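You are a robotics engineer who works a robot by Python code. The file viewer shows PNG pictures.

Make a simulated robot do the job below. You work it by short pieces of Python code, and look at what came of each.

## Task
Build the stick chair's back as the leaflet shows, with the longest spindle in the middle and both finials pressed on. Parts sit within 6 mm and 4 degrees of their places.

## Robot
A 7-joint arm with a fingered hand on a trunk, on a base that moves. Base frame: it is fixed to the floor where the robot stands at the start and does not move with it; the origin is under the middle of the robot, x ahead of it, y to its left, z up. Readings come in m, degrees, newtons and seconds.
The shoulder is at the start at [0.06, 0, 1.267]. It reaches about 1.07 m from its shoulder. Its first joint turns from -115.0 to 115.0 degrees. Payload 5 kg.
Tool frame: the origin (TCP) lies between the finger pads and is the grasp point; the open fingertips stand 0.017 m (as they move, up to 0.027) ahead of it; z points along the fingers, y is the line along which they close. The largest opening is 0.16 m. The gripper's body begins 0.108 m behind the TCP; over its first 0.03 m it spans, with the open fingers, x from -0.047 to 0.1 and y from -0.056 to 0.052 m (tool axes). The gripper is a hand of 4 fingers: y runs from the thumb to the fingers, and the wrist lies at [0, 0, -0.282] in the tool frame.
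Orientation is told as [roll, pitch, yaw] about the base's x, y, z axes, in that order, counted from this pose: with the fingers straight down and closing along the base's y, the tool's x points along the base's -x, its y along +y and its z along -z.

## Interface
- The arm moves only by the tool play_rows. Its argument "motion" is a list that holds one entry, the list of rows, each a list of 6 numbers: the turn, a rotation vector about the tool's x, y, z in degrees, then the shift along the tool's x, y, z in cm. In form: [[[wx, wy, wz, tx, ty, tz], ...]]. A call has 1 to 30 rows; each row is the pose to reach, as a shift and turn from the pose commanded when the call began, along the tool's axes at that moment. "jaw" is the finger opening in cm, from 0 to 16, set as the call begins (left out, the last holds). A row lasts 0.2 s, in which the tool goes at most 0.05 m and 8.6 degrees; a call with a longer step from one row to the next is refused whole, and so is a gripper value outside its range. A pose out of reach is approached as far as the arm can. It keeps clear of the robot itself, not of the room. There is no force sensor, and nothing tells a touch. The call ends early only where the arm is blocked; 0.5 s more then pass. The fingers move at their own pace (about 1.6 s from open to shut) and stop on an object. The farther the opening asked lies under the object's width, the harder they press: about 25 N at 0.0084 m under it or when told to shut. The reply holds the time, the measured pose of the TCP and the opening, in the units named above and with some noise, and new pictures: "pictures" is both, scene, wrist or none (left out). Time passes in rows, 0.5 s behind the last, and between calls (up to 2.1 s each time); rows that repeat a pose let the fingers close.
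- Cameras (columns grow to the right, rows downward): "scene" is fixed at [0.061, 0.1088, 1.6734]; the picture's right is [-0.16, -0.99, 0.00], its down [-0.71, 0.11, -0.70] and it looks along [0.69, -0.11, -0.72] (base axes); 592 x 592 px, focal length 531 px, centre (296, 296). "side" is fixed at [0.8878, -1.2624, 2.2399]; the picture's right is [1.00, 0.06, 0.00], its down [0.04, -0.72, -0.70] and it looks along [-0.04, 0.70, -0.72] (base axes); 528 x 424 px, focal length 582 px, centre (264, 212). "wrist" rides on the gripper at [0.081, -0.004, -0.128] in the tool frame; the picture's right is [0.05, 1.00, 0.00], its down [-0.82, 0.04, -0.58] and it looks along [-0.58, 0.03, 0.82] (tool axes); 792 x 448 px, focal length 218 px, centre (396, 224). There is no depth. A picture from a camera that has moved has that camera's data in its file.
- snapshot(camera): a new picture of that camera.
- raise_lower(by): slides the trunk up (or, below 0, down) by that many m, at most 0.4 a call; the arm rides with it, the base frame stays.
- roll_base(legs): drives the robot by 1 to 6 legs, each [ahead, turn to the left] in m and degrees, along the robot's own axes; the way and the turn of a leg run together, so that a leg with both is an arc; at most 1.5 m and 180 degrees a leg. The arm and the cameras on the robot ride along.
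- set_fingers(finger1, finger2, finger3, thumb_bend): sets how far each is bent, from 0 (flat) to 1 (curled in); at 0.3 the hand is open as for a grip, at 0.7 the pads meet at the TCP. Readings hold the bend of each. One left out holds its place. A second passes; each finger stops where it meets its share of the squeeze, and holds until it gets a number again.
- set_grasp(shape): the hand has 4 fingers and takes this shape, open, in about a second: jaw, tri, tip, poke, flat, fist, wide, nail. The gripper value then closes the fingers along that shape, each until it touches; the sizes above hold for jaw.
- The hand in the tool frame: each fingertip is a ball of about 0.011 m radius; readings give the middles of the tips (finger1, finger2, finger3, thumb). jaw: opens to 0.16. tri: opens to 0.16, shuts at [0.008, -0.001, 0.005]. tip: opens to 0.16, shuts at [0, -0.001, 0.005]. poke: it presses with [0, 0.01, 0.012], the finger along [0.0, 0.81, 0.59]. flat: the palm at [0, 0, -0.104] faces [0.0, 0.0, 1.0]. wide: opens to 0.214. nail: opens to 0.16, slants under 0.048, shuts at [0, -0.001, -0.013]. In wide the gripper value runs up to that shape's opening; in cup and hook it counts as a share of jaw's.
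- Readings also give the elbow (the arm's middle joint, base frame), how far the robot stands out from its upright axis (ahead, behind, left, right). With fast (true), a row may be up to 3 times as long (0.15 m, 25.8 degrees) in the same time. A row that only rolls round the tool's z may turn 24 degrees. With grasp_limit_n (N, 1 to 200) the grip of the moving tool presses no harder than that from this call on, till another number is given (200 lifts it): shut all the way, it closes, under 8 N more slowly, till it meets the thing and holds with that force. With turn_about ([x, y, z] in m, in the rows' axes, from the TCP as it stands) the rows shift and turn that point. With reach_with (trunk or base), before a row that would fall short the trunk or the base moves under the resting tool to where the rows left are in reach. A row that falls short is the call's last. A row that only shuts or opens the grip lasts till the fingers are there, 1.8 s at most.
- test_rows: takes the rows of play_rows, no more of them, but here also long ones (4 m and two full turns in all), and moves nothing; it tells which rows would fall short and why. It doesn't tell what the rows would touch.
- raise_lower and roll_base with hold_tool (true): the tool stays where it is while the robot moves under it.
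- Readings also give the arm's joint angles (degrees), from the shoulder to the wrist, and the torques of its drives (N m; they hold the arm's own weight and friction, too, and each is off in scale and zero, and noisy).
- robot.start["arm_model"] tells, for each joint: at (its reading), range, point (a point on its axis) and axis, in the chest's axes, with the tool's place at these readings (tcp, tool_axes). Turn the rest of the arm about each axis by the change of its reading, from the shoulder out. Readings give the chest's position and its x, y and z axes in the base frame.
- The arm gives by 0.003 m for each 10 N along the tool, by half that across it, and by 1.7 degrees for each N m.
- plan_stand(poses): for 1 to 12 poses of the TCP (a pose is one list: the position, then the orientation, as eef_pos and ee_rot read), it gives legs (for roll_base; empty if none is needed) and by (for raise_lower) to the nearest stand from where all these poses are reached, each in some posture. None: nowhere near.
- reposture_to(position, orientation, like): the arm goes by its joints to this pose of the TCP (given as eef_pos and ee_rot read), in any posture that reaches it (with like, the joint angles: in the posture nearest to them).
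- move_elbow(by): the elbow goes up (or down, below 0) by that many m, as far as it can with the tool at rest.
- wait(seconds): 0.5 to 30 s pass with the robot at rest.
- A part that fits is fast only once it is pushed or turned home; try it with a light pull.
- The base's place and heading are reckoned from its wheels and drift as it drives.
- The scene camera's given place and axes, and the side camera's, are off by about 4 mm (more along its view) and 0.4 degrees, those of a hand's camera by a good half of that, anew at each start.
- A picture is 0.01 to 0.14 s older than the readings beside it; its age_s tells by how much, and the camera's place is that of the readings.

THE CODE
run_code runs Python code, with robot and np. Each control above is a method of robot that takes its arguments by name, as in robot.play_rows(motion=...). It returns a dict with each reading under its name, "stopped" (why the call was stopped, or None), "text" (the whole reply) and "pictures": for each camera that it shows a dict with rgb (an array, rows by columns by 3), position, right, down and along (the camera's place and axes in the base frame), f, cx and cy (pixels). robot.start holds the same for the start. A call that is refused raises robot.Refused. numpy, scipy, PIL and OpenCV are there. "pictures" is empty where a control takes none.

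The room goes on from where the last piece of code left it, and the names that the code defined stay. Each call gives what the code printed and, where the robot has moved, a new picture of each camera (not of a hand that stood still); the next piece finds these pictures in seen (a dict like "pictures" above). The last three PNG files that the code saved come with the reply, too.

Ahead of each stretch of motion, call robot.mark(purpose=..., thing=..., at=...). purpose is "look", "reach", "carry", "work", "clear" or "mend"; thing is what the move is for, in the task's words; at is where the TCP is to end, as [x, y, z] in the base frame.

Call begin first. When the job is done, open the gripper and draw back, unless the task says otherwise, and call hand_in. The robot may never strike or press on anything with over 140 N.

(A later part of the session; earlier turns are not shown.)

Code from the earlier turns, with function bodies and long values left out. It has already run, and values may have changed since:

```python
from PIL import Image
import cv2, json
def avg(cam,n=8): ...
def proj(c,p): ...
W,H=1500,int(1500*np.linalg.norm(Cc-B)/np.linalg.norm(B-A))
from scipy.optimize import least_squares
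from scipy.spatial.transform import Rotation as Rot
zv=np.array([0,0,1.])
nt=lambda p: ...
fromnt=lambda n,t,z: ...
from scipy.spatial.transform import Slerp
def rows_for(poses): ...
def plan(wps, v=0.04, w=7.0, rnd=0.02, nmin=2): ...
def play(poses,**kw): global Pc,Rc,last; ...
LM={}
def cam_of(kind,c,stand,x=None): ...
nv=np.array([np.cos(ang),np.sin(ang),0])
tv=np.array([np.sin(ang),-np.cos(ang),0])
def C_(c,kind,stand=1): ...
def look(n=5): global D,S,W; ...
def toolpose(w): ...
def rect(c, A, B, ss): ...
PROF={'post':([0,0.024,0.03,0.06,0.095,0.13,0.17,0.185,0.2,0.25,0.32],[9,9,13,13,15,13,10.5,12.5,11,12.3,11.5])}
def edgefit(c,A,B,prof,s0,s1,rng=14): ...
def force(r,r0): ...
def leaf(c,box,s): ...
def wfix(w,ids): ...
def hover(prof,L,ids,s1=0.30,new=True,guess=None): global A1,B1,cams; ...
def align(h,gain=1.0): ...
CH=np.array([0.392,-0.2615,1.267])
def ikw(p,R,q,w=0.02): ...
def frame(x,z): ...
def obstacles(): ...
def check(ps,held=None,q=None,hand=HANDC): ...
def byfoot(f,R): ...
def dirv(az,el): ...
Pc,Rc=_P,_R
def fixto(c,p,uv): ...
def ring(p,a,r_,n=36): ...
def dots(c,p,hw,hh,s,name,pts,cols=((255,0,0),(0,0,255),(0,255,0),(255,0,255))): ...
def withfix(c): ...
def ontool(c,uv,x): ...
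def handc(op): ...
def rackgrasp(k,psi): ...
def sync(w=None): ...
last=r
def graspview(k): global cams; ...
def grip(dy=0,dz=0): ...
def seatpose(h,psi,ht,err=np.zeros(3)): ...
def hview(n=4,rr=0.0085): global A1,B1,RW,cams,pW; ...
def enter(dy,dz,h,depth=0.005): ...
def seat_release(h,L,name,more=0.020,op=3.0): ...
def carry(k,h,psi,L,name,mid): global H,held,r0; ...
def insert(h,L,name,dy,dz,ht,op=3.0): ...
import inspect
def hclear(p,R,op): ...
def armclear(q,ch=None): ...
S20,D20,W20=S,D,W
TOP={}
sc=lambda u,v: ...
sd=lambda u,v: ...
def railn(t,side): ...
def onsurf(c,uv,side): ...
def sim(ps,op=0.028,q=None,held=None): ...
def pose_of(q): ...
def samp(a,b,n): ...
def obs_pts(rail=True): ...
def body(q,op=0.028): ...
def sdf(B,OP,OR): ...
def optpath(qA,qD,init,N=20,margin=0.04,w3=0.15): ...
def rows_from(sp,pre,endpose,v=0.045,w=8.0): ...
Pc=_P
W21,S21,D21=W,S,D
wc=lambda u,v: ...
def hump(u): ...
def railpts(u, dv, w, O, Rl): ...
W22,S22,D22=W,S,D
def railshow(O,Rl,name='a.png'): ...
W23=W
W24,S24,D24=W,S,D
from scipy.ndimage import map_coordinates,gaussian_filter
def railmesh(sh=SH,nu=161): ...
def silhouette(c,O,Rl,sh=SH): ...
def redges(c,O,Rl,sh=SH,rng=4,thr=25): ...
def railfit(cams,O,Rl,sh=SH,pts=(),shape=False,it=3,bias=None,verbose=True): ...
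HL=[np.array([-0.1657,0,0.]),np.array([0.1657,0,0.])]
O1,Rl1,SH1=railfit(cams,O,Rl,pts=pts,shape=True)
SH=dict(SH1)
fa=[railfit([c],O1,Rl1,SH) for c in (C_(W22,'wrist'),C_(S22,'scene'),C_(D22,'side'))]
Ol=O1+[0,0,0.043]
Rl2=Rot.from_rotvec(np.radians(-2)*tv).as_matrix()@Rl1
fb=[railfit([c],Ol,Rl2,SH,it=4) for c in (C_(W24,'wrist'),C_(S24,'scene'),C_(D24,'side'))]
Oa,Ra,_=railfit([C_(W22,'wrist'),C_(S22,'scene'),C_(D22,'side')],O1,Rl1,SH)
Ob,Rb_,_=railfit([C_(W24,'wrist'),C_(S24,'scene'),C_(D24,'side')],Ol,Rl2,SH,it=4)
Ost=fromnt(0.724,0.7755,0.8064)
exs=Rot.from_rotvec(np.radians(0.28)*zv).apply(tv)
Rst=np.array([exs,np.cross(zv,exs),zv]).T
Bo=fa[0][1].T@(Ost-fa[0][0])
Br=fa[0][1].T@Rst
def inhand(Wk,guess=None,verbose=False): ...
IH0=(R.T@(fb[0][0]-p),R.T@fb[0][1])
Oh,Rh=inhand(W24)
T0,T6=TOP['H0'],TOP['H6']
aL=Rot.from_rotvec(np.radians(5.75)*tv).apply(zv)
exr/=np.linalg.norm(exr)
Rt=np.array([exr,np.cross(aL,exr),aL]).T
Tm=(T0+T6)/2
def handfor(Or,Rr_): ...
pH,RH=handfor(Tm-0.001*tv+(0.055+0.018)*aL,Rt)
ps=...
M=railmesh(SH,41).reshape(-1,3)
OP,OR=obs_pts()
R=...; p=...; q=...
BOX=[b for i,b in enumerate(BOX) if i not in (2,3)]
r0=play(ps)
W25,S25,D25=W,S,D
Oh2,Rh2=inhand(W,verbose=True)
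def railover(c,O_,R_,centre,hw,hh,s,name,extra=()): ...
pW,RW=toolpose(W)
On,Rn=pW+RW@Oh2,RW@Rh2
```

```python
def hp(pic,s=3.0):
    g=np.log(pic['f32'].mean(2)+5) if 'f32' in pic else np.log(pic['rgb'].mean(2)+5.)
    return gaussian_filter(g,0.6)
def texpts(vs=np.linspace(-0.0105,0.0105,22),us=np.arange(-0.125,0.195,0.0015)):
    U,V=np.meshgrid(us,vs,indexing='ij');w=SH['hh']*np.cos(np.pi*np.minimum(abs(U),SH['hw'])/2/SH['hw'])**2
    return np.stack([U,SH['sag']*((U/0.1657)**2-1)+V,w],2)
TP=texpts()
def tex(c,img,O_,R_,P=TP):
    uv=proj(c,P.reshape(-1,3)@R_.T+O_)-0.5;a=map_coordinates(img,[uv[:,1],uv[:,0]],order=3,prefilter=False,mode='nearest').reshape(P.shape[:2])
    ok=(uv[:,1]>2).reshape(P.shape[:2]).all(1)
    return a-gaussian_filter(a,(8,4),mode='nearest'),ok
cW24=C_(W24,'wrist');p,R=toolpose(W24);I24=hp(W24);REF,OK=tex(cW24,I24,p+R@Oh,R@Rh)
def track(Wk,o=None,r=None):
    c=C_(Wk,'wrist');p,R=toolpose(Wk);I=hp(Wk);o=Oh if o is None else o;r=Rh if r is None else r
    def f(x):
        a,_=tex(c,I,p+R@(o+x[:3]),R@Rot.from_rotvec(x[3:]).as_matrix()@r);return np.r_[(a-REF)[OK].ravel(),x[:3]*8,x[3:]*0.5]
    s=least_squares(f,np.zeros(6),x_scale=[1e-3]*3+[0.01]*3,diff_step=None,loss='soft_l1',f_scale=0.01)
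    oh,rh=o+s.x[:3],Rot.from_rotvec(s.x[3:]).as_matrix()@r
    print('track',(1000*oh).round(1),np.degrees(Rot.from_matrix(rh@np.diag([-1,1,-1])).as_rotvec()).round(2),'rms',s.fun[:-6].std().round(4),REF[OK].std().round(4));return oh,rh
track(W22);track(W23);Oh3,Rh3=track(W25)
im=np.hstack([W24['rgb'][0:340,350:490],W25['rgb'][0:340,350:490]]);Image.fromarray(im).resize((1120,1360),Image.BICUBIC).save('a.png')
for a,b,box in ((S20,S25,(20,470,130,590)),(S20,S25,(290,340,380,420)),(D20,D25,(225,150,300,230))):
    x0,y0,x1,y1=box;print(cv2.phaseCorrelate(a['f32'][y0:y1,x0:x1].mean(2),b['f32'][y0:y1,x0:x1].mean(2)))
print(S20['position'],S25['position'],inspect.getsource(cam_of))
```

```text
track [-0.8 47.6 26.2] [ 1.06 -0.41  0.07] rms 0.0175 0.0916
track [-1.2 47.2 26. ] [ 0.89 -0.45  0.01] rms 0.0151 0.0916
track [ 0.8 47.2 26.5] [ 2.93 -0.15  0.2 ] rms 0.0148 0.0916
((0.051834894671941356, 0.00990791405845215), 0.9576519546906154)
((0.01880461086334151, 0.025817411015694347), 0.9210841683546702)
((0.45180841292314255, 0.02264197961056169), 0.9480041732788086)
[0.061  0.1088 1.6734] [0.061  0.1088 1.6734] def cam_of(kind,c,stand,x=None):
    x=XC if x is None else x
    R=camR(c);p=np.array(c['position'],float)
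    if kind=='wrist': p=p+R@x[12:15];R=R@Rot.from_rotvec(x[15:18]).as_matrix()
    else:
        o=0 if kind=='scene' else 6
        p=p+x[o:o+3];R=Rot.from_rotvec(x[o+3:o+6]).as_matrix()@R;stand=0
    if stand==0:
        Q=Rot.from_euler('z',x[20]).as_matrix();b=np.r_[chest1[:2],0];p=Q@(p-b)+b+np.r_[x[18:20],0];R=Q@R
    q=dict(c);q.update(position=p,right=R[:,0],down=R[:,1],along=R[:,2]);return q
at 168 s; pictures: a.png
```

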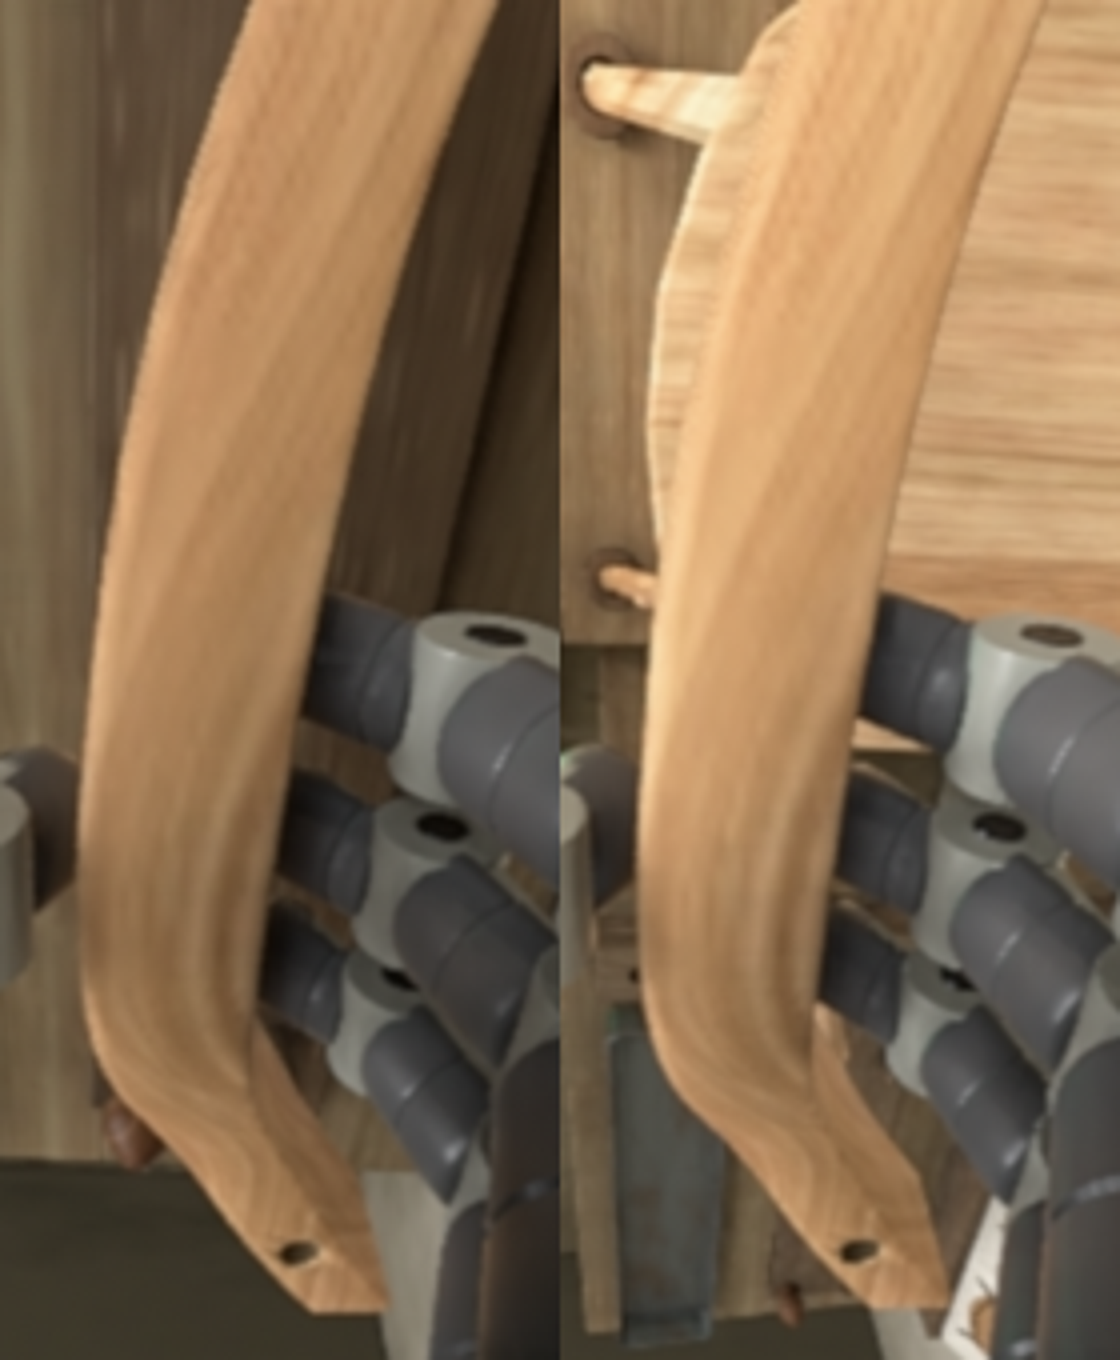

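```python
Ws=[toolpose(avg('wrist',1)) for i in range(12)]
pW=np.mean([w[0] for w in Ws],0);RW=Rot.from_matrix([w[1] for w in Ws]).mean().as_matrix();print(nt(pW),np.std([nt(w[0]) for w in Ws],0),nt(toolpose(W25)[0]))
On,Rn=pW+RW@Oh3,RW@Rh3
def rep(O_,R_): print(' O',nt(O_).round(4),'yaw %.2f slope %.2f lean %.2f'%(np.degrees(nt(R_[:,0])[0]),np.degrees(R_[2,0]),np.degrees(np.arcsin(-nt(R_[:,2])[0]))))
rep(On,Rn)
cS,cD=C_(S25,'scene'),C_(D25,'side')
railover(cS,On,Rn,On+Rn@[-0.1,-0.04,-0.02],60,60,11,'a.png');railover(cS,On,Rn,On+Rn@[0.14,-0.02,-0.04],45,60,11,'b.png');railover(cD,On,Rn,On+[0,0,-0.02],48,50,13,'c.png')
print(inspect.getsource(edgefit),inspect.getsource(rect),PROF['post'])
```

```text
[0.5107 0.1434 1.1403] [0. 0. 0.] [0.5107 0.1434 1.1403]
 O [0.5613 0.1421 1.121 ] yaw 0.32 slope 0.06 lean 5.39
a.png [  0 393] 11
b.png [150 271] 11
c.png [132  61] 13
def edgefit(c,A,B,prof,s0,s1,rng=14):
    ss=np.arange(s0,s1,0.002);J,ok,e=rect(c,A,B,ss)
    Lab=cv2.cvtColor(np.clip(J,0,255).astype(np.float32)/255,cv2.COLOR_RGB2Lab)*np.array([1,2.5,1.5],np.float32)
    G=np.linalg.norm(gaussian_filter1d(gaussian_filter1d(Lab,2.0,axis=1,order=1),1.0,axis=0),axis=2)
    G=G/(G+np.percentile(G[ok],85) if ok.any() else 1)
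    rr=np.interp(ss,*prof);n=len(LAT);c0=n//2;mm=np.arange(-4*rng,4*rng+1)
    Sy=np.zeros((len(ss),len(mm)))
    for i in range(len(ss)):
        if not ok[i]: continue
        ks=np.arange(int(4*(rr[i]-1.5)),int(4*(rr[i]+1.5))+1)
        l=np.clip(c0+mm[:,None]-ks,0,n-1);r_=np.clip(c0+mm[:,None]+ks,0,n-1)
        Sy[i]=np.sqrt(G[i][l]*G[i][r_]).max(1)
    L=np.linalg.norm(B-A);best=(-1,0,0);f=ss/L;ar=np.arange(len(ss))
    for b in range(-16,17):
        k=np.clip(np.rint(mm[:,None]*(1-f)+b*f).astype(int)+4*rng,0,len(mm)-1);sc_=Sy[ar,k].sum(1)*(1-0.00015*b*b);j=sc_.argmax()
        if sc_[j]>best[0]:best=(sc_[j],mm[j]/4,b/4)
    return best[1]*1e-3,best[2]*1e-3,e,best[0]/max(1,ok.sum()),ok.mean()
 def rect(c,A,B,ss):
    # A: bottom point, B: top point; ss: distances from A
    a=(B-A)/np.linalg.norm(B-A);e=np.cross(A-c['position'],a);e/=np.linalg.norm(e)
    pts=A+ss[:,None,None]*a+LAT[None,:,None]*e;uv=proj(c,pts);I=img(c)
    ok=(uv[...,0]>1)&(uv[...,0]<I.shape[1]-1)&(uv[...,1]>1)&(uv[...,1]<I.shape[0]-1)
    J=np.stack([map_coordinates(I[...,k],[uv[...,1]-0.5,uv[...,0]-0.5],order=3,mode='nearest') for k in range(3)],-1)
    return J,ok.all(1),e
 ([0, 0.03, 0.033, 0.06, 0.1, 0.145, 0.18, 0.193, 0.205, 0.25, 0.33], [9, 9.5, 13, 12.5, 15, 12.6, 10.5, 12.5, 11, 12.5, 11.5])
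at 168 s; pictures: a.png, b.png, c.png
```

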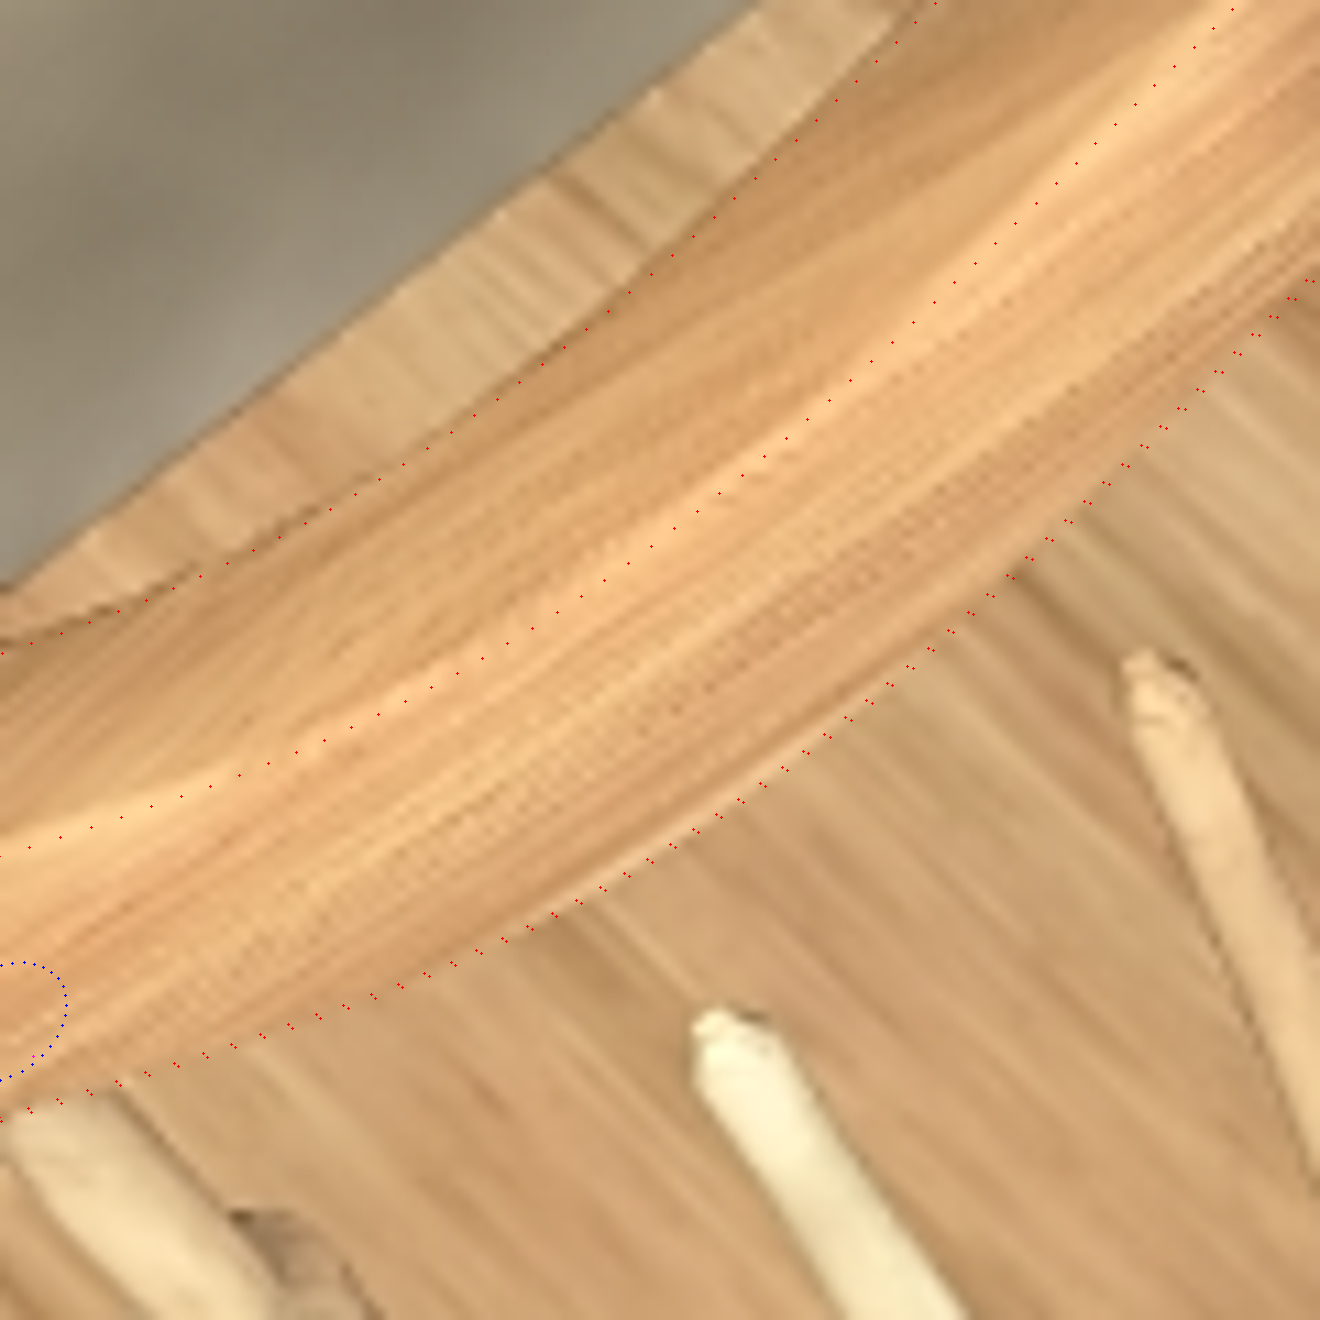

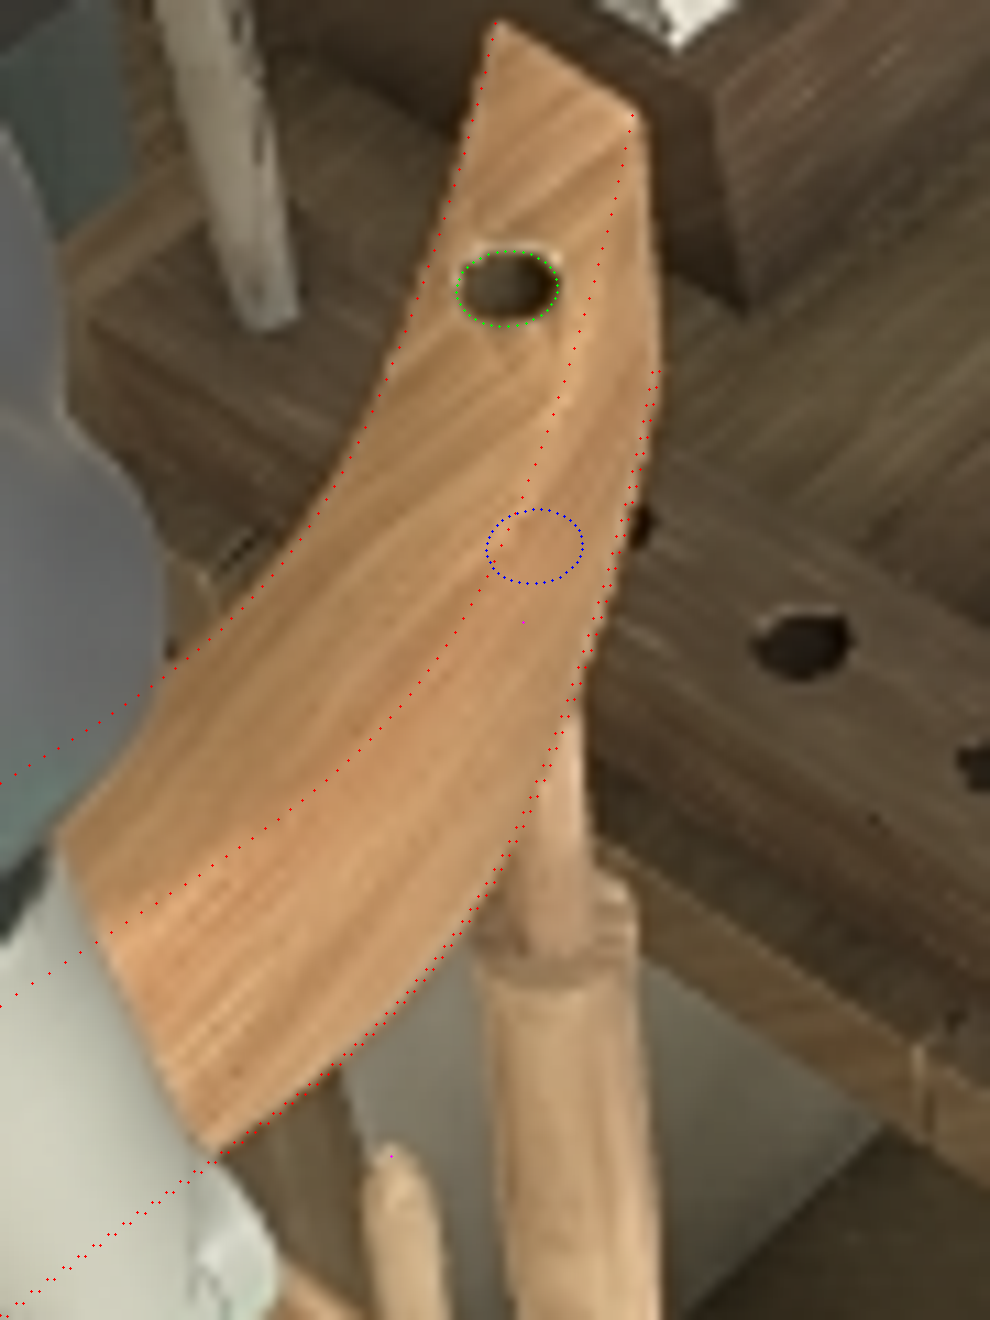

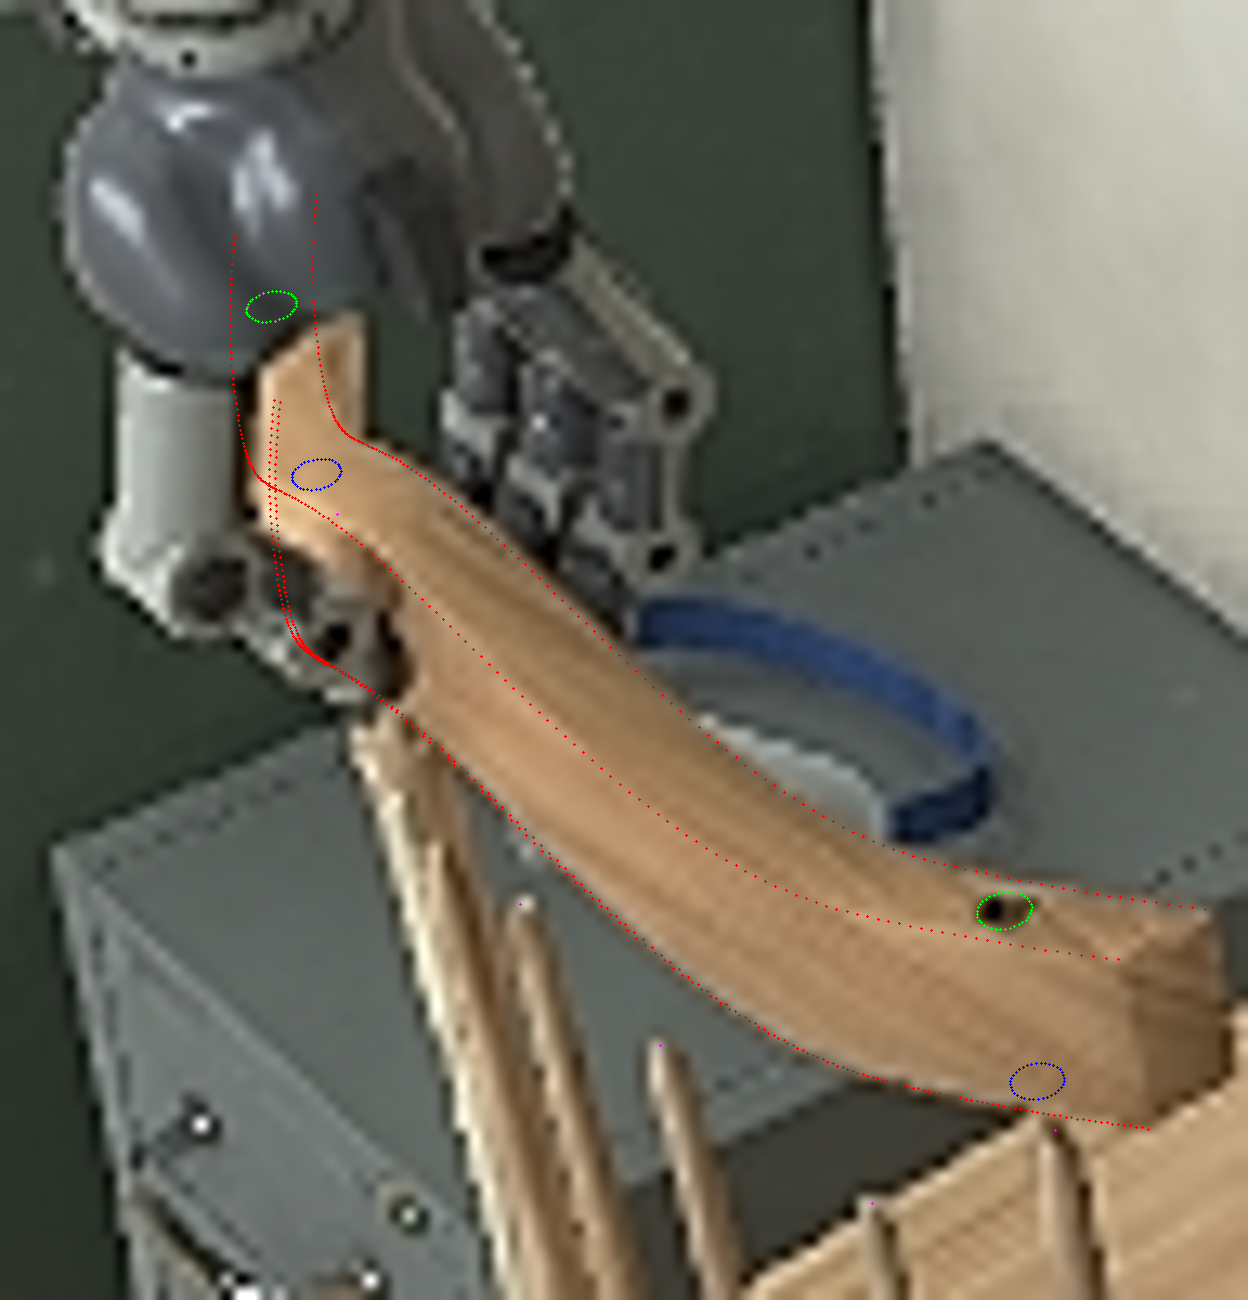

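```python
Sm=dict(S21);Sm['f32']=(S21['f32']+S22['f32']+S24['f32'])/3;Sm['rgb']=Sm['f32'].astype(np.uint8)
cS0=C_(Sm,'scene');cD0=C_(D20,'side')
TOP['H4']=fromnt(0.5285,0.0866,1.0238);TOP['H5']=fromnt(0.5472,0.0297,0.9988)
def tipview(c,k,smin=-0.10,smax=0.02):
    A=LM[k];B=TOP[k];L=np.linalg.norm(B-A);ss=np.arange(L+smin,L+smax,0.00025);J,ok,e=rect(c,A,B,ss)
    m=J.shape[1]//2;J=np.clip(J[:,m-70:m+71],0,255).astype(np.uint8);J=cv2.resize(J,None,fx=1.5,fy=1.3);m=J.shape[1]//2
    J[::6,m]=(255,0,0)
    for o in (-36,36):J[::12,m+o]=(0,0,255)
    J[int(-smin/0.00025*1.3),::4]=(0,255,0);return J[::-1],nt(e).round(2)
rowsI=[]
for c in (cS0,cD0):
    v=[tipview(c,f'H{i}') for i in range(7)];rowsI.append(np.hstack([x[0] for x in v]));print([x[1] for x in v])
Image.fromarray(np.vstack(rowsI)).save('a.png')
```

```text
Traceback (most recent call last):
  File "code96", line 12, in <module>
    v=[tipview(c,f'H{i}') for i in range(7)];rowsI.append(np.hstack([x[0] for x in v]));print([x[1] for x in v])
                                                          ~~~~~~~~~^^^^^^^^^^^^^^^^^^^
ValueError: all the input array dimensions except for the concatenation axis must match exactly, but along dimension 0, the array at index 0 has size 625 and the array at index 2 has size 624
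at 168 s; pictures: none, as the robot has not moved
```

```python
def tipsheet(cams,name='a.png'):
    rowsI=[]
    for c in cams:
        v=[tipview(c,f'H{i}') for i in range(7)];rowsI.append(np.hstack([x[0][-622:] for x in v]));print([x[1] for x in v])
    Image.fromarray(np.vstack(rowsI)).save(name)
tipsheet((cS0,cD0))
```

```text
[array([-0.65,  0.76, -0.07]), array([-0.6 ,  0.8 , -0.06]), array([-0.52,  0.85, -0.05]), array([-0.44,  0.9 , -0.05]), array([-0.32,  0.95, -0.04]), array([-0.16,  0.99, -0.02]), array([-0.03,  1.  , -0.01])]
[array([0.88, 0.47, 0.08]), array([0.89, 0.45, 0.08]), array([0.91, 0.41, 0.09]), array([0.91, 0.4 , 0.09]), array([0.92, 0.39, 0.09]), array([0.92, 0.38, 0.09]), array([0.92, 0.39, 0.09])]
at 168 s; pictures: a.png
```

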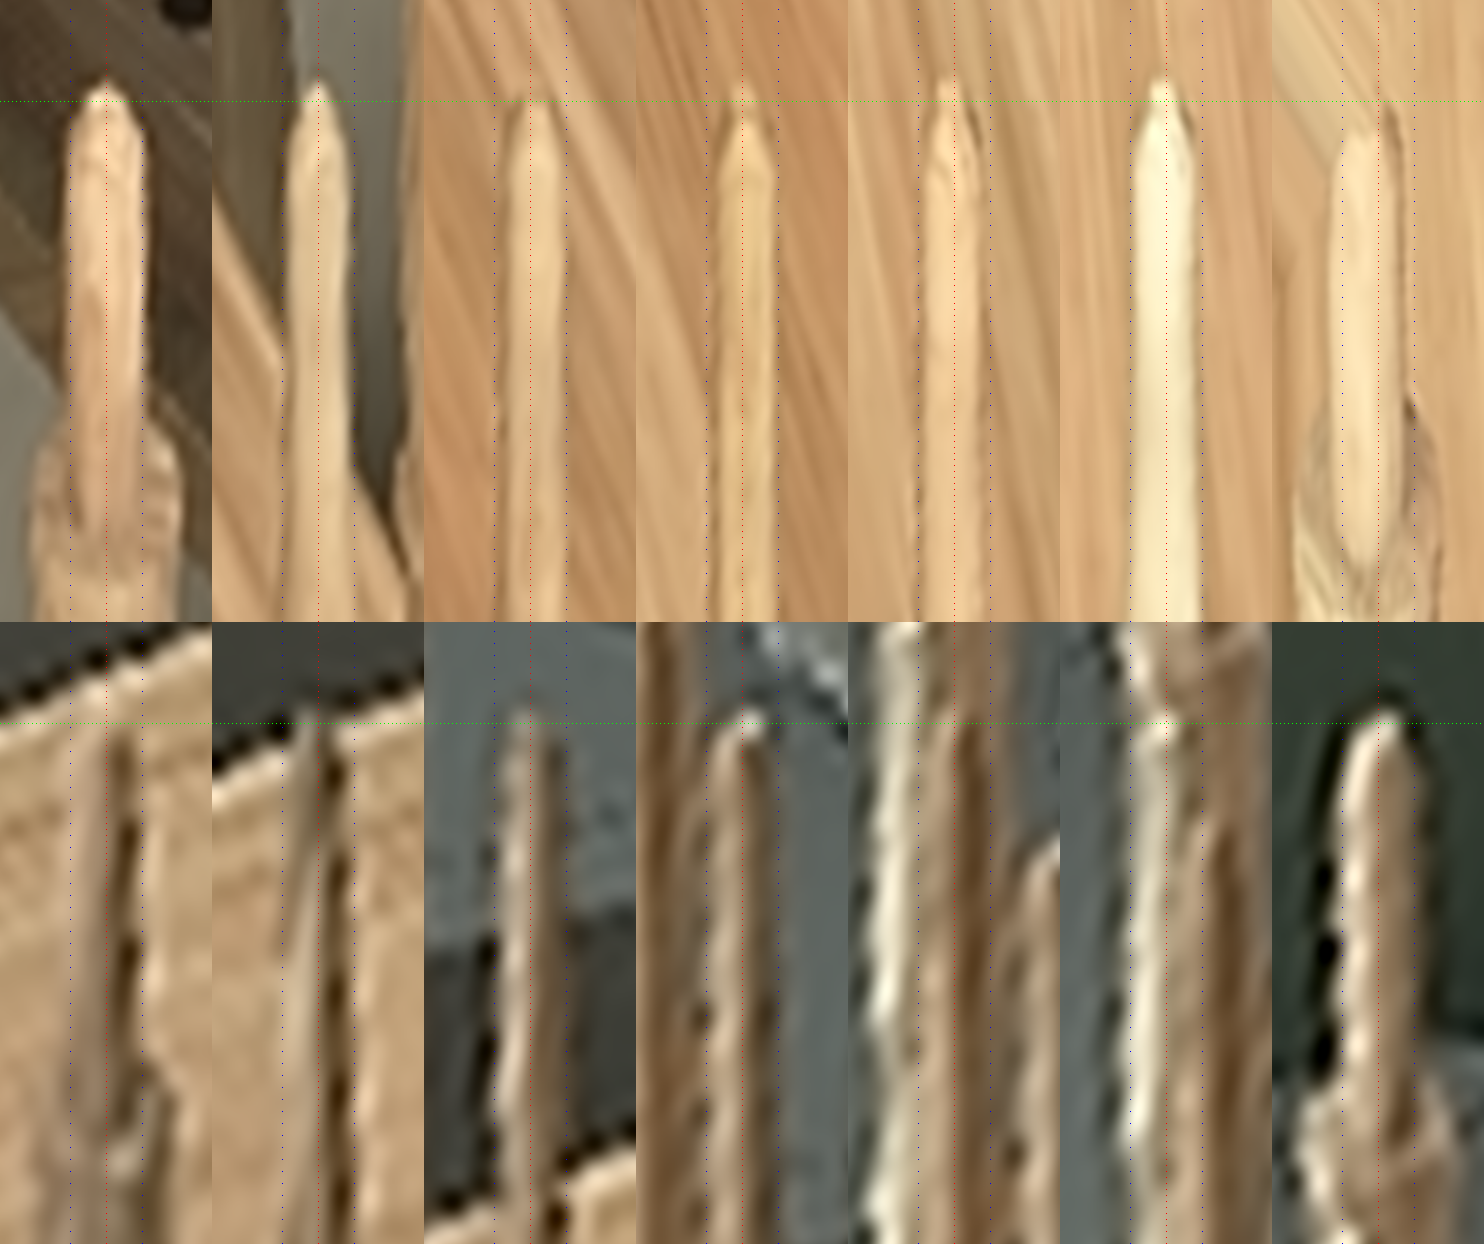

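```python
def adj(k,ds,dd):
    es=tipview(cS0,k)[1];ed=tipview(cD0,k)[1];x=np.linalg.solve(np.array([es[:2],ed[:2]]),[ds,dd]);TOP[k]=TOP[k]+1e-3*(x[0]*nv+x[1]*tv)
adj('H0',0,-0.6);adj('H6',-1.8,0.5);adj('H2',0.7,0.2);adj('H3',0.6,0);adj('H4',-0.2,0.5);adj('H5',-0.3,0);adj('H1',0,0)
def offs(O_,R_):
    out=[]
    for i in range(7):
        u=0.1657*(3-i)/3;l=R_.T@(TOP[f'H{i}']-O_);w=SH['hh']*np.cos(np.pi*min(abs(u),SH['hw'])/2/SH['hw'])**2-0.055
        out.append(1000*(l-[u,SH['sag']*((u/0.1657)**2-1),w]))
    return np.array(out).round(1)
print(offs(On,Rn))
aL=Rot.from_rotvec(np.radians(5.7)*tv).apply(zv)
exr=Rot.from_rotvec(np.radians(0.1)*zv).apply(tv);exr-=aL*(aL@exr);exr/=np.linalg.norm(exr);Rt=np.array([exr,np.cross(aL,exr),aL]).T
Ot=On.copy();o=offs(Ot,Rt);Ot=Ot+Rt@(1e-3*np.r_[o[[0,6],:2].mean(0),0]);print(offs(Ot,Rt));print(nt(Ot-On)*1000);rep(Ot,Rt)
```

```text
[[ -1.4   2.5 -18.9]
 [ -2.    5.7 -71. ]
 [ -5.1   3.2 -71.5]
 [ -1.4   3.6 -70.1]
 [ -0.6   4.  -72.1]
 [ -2.5   3.3 -70.9]
 [ -1.5   4.1 -14.8]]
[[  0.1  -0.1 -18.9]
 [ -0.4   2.6 -70.9]
 [ -3.5   0.1 -71.3]
 [  0.2   0.3 -69.8]
 [  1.    0.4 -71.9]
 [ -0.9  -0.6 -70.8]
 [ -0.1   0.2 -14.9]]
[ 2.8335 -1.4049  0.2828]
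 O [0.5641 0.1407 1.1213] yaw 0.10 slope 0.01 lean 5.70
at 168 s; pictures: none, as the robot has not moved
```

```python
dR=Rt@Rn.T;hand_t=Ot+dR@(pW-On)
P1=Pc+(hand_t-pW)-0.0004*tv;R1=dR@Rc
r=play([(P1-z*aL,R1) for z in (0.004,0.010,0.016,0.021,0.026)]);print(force(r,r0))
def railcheck(n=6):
    global On,Rn,pW,RW,cS,cD,Oh3,Rh3
    look(n);Oh3,Rh3=track(W,Oh3,Rh3);pW,RW=toolpose(W);On,Rn=pW+RW@Oh3,RW@Rh3;rep(On,Rn);print(offs(On,Rn).T)
    cS,cD=C_(S,'scene'),C_(D,'side')
    railover(cS,On,Rn,On+Rn@[-0.06,-0.04,-0.04],110,130,5,'a.png');railover(cD,On,Rn,On+[0,0,-0.03],48,56,11,'b.png')
railcheck()
```

```text
{'stopped': None, 'clock': 169.7, 'eef_pos': [0.4717, 0.2516, 1.1158], 'ee_rot': [8.9, -0.1, -46.2], 'opening': 0.0253, 'joint angles': [-3.8, 4.6, 21.9, 115.1, -27.1, 64.0, 32.1], 'chest position': [0.3916, -0.2615, 1.1694]}
  cmd [0.4735 0.2527 1.1153] meas-cmd mm [-1.8 -1.1  0.5]
(array([-0.1,  0.3,  0.2]), array([ 0.2,  0.1,  0.2, -0.1, -0.2,  0.1,  0.1]))
track [ 0.8 47.2 26.5] [ 2.96 -0.14  0.18] rms 0.0146 0.0916
 O [0.5674 0.1401 1.0961] yaw 0.40 slope 0.13 lean 5.91
[[  0.7  -0.   -3.2   0.5   1.3  -0.5   0.5]
 [ -2.    0.9  -1.3  -0.7  -0.4  -1.2   0.1]
 [  6.3 -45.5 -45.8 -44.2 -46.2 -45.1  10.7]]
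a.png [-16 315] 5
b.png [134  63] 11
at 170 s; pictures: scene, wrist, side, a.png, b.png
```

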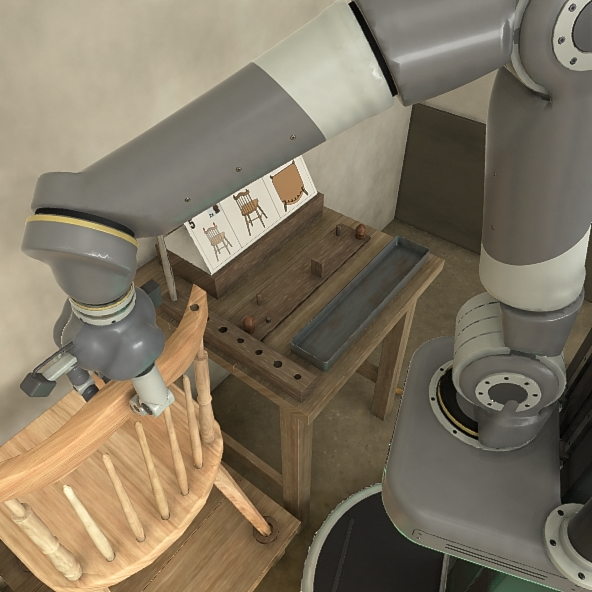

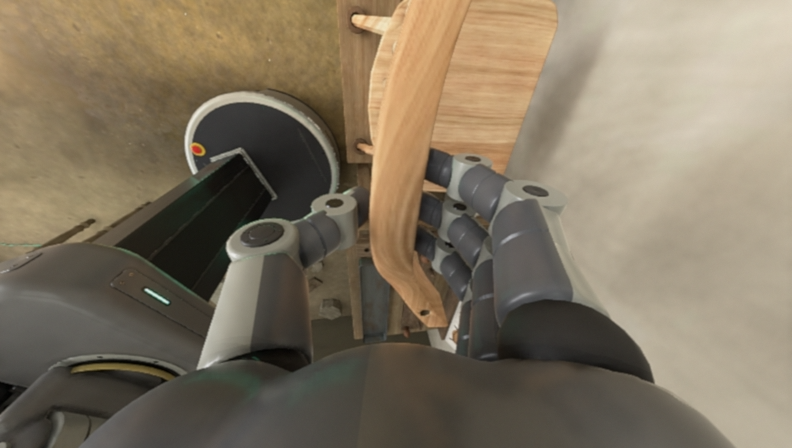

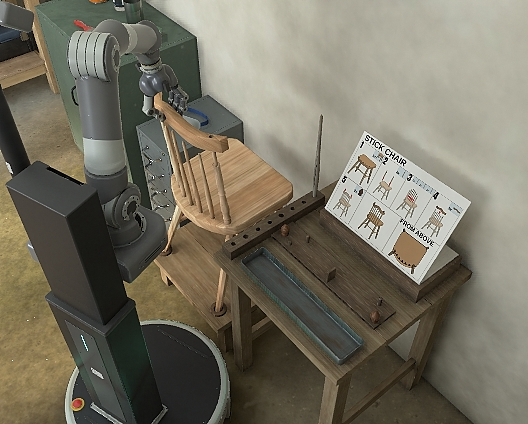

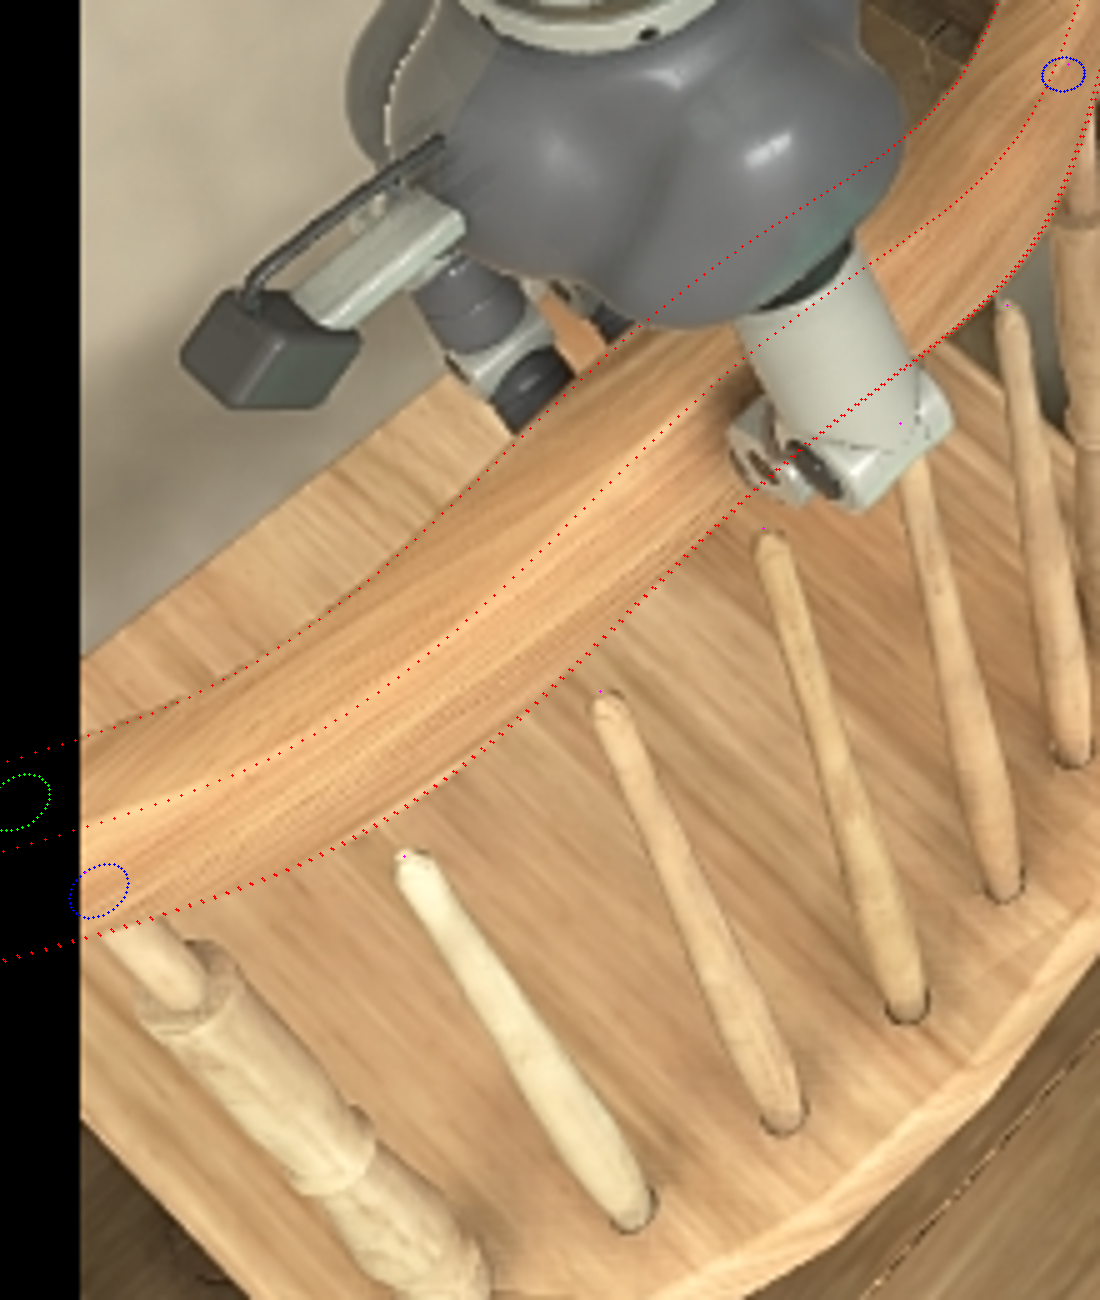

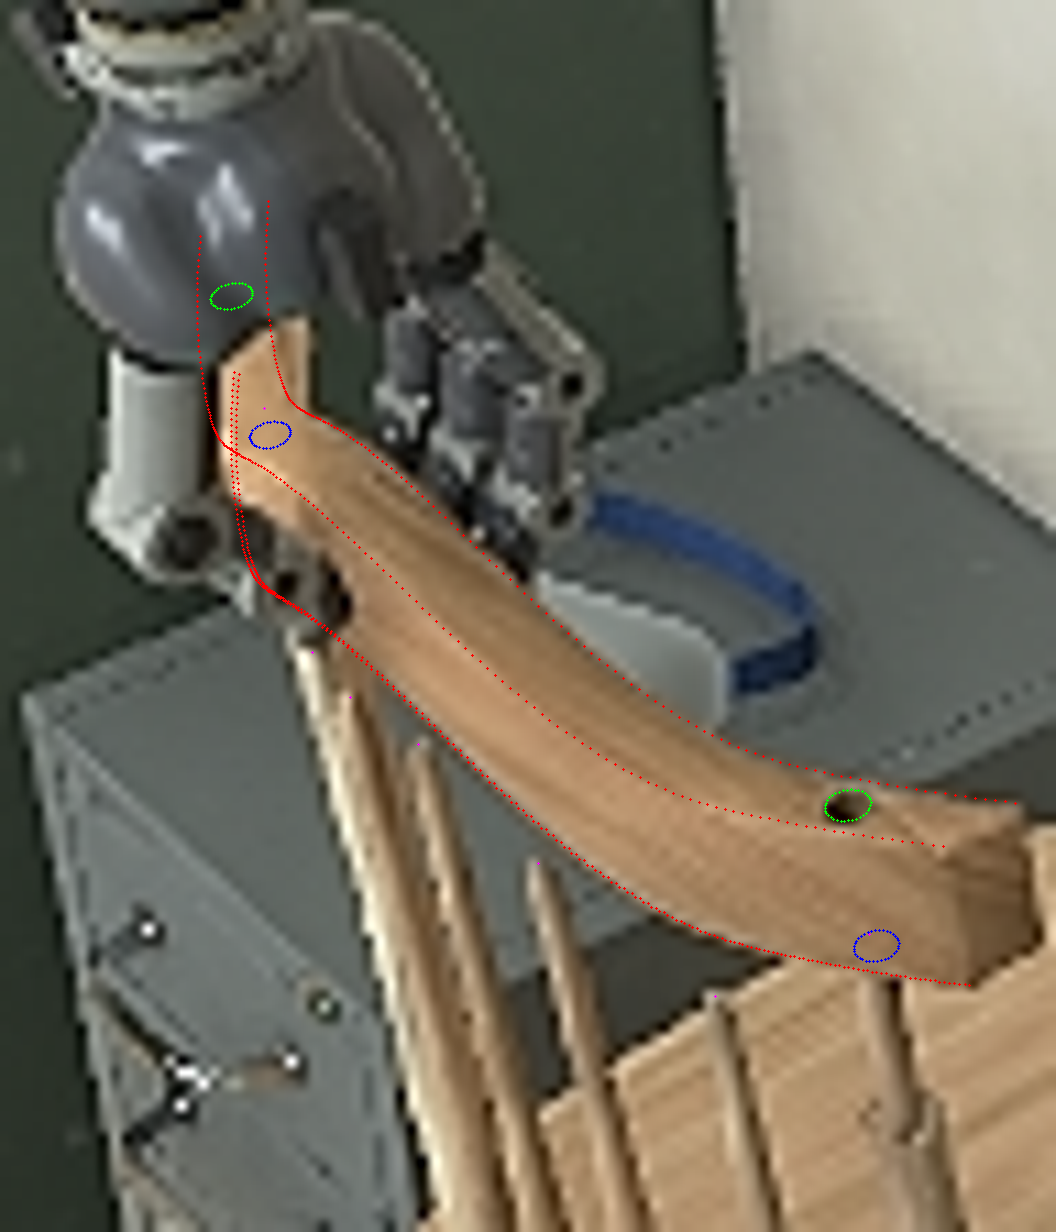

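```python
r1=last
P1=Pc.copy()
r=play([(P1-z*aL-min(1,z/0.04)*0.0007*tv,Rc) for z in (0.006,0.016,0.027,0.037,0.043,0.047,0.050,0.053)]);print(force(r,r1))
railcheck()
```

```text
{'stopped': None, 'clock': 171.7, 'eef_pos': [0.4749, 0.2573, 1.0628], 'ee_rot': [9.0, 0.1, -46.3], 'opening': 0.0253, 'joint angles': [-4.6, 9.2, 21.4, 118.3, -27.7, 55.2, 37.9], 'chest position': [0.3916, -0.2613, 1.1694]}
  cmd [0.4769 0.2569 1.0625] meas-cmd mm [-2.   0.4  0.3]
(array([ 4.6, -3.3, -4.8]), array([ 0.1, -0.5,  0.2,  0.7, -0. , -1.2, -0. ]))
track [ 1.1 46.4 25.8] [ 2.9  -0.3  -0.09] rms 0.0754 0.0916
 O [0.5722 0.1386 1.0443] yaw 0.53 slope 0.16 lean 6.05
[[ 2.2  1.4 -1.7  1.9  2.8  0.9  2.1]
 [-1.8  1.1 -0.8 -0.1  0.3 -0.4  1.1]
 [58.2  6.5  6.3  7.9  5.9  7.  62.7]]
a.png [ -9 332] 5
b.png [137  75] 11
at 172 s; pictures: scene, wrist, side, a.png, b.png
```

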